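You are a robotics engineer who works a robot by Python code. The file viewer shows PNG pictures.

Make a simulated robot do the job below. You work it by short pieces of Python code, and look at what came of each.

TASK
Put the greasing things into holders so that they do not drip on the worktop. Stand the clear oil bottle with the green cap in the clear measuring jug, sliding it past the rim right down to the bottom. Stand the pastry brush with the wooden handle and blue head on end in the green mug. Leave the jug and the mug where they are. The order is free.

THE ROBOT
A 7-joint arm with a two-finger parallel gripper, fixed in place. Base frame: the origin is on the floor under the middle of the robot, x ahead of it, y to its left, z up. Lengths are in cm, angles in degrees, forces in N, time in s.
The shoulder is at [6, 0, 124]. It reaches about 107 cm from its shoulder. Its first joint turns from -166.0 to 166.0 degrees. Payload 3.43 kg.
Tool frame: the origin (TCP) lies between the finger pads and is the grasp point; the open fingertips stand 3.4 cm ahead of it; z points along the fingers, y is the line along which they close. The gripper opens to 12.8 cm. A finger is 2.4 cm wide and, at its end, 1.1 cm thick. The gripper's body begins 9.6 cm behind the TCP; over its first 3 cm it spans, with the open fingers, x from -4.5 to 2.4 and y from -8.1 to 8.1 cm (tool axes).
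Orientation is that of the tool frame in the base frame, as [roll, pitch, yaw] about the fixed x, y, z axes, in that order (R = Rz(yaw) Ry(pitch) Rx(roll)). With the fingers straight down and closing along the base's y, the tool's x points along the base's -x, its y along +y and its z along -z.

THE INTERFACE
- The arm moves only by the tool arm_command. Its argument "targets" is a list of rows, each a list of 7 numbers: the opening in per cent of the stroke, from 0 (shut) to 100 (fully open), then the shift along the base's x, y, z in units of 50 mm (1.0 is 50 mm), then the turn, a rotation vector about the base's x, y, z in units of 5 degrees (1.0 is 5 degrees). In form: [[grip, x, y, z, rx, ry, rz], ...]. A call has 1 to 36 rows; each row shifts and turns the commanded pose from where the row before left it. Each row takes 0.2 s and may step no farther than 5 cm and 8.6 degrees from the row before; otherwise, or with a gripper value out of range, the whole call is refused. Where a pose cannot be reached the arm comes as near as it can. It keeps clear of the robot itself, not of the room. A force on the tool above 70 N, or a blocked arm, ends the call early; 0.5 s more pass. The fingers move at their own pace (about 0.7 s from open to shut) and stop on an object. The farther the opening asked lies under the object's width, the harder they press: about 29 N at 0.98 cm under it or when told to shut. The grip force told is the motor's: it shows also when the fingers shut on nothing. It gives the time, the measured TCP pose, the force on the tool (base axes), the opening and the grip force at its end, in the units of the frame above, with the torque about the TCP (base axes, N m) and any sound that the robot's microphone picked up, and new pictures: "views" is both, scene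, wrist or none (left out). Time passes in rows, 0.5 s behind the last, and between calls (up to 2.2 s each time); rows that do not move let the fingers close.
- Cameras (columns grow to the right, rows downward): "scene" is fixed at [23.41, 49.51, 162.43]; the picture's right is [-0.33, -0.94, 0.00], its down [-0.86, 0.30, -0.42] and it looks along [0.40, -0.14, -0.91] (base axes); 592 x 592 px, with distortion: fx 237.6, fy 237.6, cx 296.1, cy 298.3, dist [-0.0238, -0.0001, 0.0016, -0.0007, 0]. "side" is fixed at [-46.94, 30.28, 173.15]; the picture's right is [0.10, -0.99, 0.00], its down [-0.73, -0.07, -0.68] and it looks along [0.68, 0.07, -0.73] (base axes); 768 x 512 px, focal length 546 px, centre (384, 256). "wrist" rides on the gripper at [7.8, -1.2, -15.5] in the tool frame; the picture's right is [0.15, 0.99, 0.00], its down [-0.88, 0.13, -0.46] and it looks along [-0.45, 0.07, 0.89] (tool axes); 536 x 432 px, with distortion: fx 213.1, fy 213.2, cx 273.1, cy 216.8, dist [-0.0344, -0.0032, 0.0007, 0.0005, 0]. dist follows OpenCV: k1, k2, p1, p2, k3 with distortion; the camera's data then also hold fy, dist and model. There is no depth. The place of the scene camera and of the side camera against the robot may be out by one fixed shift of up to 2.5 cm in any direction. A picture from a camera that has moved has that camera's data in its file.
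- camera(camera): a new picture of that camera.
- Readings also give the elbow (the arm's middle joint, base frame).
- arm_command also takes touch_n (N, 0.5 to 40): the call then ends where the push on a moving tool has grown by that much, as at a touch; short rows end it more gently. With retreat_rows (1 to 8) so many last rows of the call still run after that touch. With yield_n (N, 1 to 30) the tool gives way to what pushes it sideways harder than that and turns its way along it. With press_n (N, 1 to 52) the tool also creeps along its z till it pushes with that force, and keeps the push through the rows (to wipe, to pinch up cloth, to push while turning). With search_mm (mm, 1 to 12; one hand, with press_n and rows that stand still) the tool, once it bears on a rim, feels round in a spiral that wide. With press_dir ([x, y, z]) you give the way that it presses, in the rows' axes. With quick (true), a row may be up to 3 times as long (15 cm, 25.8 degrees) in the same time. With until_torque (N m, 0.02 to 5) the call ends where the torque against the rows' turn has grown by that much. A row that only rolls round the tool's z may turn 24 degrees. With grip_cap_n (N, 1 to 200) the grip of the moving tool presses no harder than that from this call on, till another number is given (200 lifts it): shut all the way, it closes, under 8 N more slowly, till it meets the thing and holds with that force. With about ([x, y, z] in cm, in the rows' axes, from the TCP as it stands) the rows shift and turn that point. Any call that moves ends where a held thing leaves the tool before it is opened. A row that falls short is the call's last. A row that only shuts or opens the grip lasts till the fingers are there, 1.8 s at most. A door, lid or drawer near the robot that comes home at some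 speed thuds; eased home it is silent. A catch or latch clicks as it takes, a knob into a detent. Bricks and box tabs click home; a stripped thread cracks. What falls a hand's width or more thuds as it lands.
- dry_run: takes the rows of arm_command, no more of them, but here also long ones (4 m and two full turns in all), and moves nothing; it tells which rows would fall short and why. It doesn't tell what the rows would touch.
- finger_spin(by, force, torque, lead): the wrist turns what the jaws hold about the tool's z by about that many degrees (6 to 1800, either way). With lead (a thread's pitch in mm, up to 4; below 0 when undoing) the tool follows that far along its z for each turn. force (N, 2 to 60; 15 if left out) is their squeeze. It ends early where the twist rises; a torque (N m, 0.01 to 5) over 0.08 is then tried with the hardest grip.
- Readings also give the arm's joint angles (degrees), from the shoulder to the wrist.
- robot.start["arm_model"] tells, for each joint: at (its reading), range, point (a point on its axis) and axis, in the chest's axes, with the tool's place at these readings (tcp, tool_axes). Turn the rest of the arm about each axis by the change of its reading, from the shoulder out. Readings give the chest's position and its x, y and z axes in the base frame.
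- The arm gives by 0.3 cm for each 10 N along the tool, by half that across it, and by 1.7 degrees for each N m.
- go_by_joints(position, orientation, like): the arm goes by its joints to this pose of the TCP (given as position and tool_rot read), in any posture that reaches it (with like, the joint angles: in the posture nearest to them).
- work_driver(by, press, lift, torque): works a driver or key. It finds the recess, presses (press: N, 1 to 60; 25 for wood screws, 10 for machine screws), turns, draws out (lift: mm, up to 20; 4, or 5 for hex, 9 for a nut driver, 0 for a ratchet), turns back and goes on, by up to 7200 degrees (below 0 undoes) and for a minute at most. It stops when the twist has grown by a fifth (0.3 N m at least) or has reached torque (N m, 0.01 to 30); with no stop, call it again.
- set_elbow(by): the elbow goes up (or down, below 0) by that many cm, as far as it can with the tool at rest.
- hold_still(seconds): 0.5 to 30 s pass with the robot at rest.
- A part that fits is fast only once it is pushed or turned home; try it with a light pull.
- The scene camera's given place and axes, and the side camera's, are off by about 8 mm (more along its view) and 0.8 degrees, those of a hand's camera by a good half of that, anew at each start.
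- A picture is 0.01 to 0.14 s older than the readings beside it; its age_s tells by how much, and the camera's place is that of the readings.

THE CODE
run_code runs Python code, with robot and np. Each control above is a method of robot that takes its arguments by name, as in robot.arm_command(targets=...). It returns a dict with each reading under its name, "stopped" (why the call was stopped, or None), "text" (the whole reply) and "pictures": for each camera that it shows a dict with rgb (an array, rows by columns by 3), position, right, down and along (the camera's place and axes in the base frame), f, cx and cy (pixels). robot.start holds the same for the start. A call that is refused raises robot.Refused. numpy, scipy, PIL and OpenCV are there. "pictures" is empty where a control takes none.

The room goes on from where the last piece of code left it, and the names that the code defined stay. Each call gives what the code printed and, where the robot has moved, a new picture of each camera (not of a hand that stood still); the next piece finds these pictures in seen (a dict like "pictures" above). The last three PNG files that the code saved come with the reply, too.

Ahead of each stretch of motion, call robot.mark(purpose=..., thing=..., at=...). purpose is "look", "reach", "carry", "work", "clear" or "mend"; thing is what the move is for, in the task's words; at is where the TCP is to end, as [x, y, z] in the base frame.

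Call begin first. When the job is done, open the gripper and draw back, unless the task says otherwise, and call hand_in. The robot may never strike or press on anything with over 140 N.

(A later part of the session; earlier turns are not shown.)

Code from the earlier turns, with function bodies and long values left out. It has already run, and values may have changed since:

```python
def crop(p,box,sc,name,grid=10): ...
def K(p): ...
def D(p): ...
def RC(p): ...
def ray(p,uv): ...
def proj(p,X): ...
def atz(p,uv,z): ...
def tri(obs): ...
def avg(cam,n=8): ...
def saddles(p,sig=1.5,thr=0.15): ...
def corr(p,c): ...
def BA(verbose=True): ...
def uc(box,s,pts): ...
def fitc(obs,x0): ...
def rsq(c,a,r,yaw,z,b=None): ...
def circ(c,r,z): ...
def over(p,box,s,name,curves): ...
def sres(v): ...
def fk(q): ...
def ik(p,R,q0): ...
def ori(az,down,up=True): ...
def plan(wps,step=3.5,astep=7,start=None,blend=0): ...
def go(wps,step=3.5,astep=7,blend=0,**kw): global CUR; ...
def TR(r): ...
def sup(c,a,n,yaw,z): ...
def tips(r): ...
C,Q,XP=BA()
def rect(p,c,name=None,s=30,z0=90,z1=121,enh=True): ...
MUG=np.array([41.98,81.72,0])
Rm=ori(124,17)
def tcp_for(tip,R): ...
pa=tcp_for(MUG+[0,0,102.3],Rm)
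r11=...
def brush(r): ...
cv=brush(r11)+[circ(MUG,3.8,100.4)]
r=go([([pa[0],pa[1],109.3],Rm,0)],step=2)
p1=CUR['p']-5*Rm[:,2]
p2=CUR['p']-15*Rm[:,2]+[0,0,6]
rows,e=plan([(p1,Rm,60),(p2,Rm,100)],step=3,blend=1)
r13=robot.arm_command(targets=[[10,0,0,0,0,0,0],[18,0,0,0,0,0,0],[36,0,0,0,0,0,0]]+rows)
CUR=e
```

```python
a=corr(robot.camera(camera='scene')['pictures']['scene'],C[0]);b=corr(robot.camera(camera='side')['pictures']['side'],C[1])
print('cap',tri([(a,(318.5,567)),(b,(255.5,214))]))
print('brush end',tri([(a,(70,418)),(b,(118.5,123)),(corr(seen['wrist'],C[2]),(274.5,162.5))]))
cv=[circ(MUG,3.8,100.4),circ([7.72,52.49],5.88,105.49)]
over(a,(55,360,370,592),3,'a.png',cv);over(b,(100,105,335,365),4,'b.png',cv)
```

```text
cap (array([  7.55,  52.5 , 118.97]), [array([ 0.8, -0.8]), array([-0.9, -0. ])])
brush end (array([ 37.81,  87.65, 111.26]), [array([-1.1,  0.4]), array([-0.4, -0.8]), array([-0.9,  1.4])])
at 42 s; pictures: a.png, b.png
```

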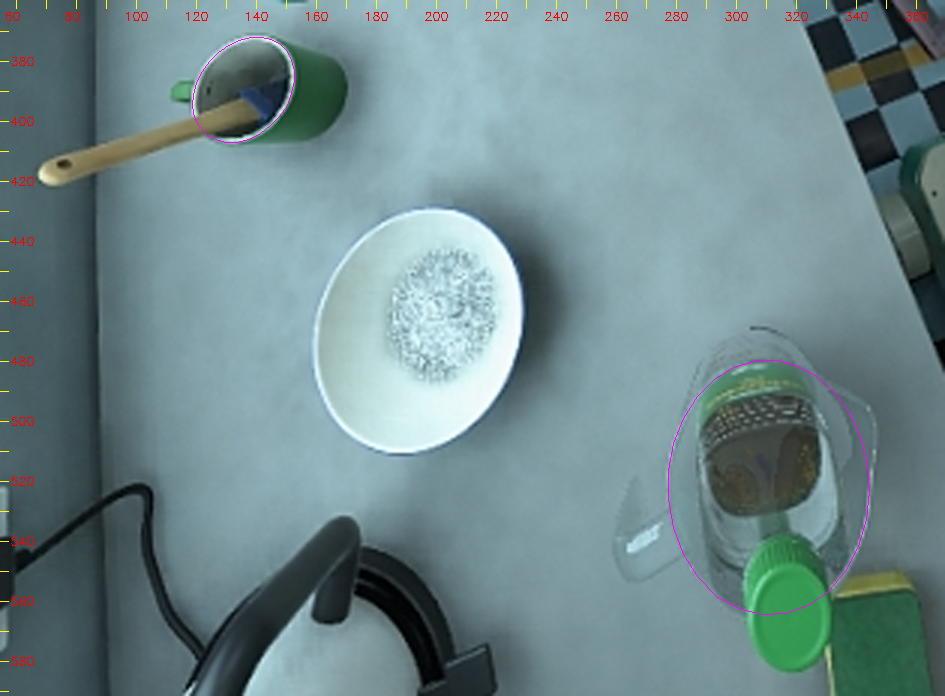

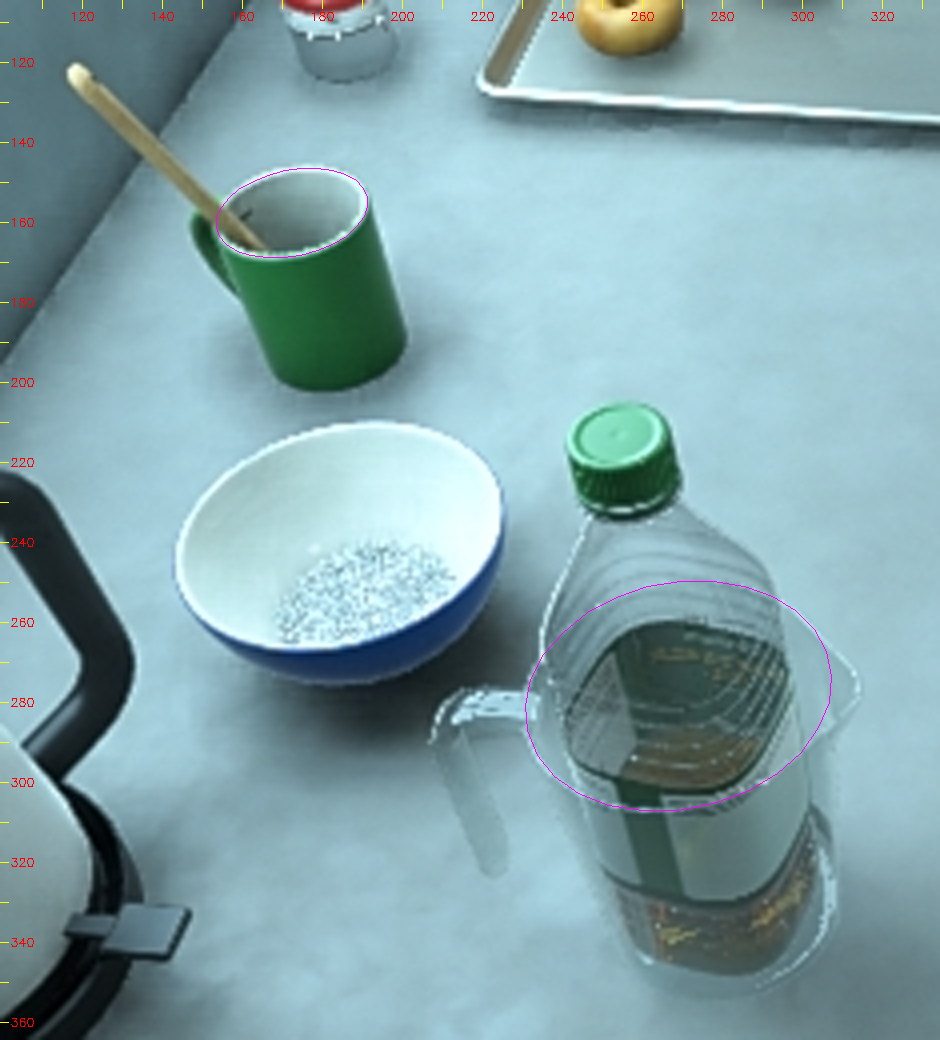

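Request:
hand_in()

```text
Handed in.
```

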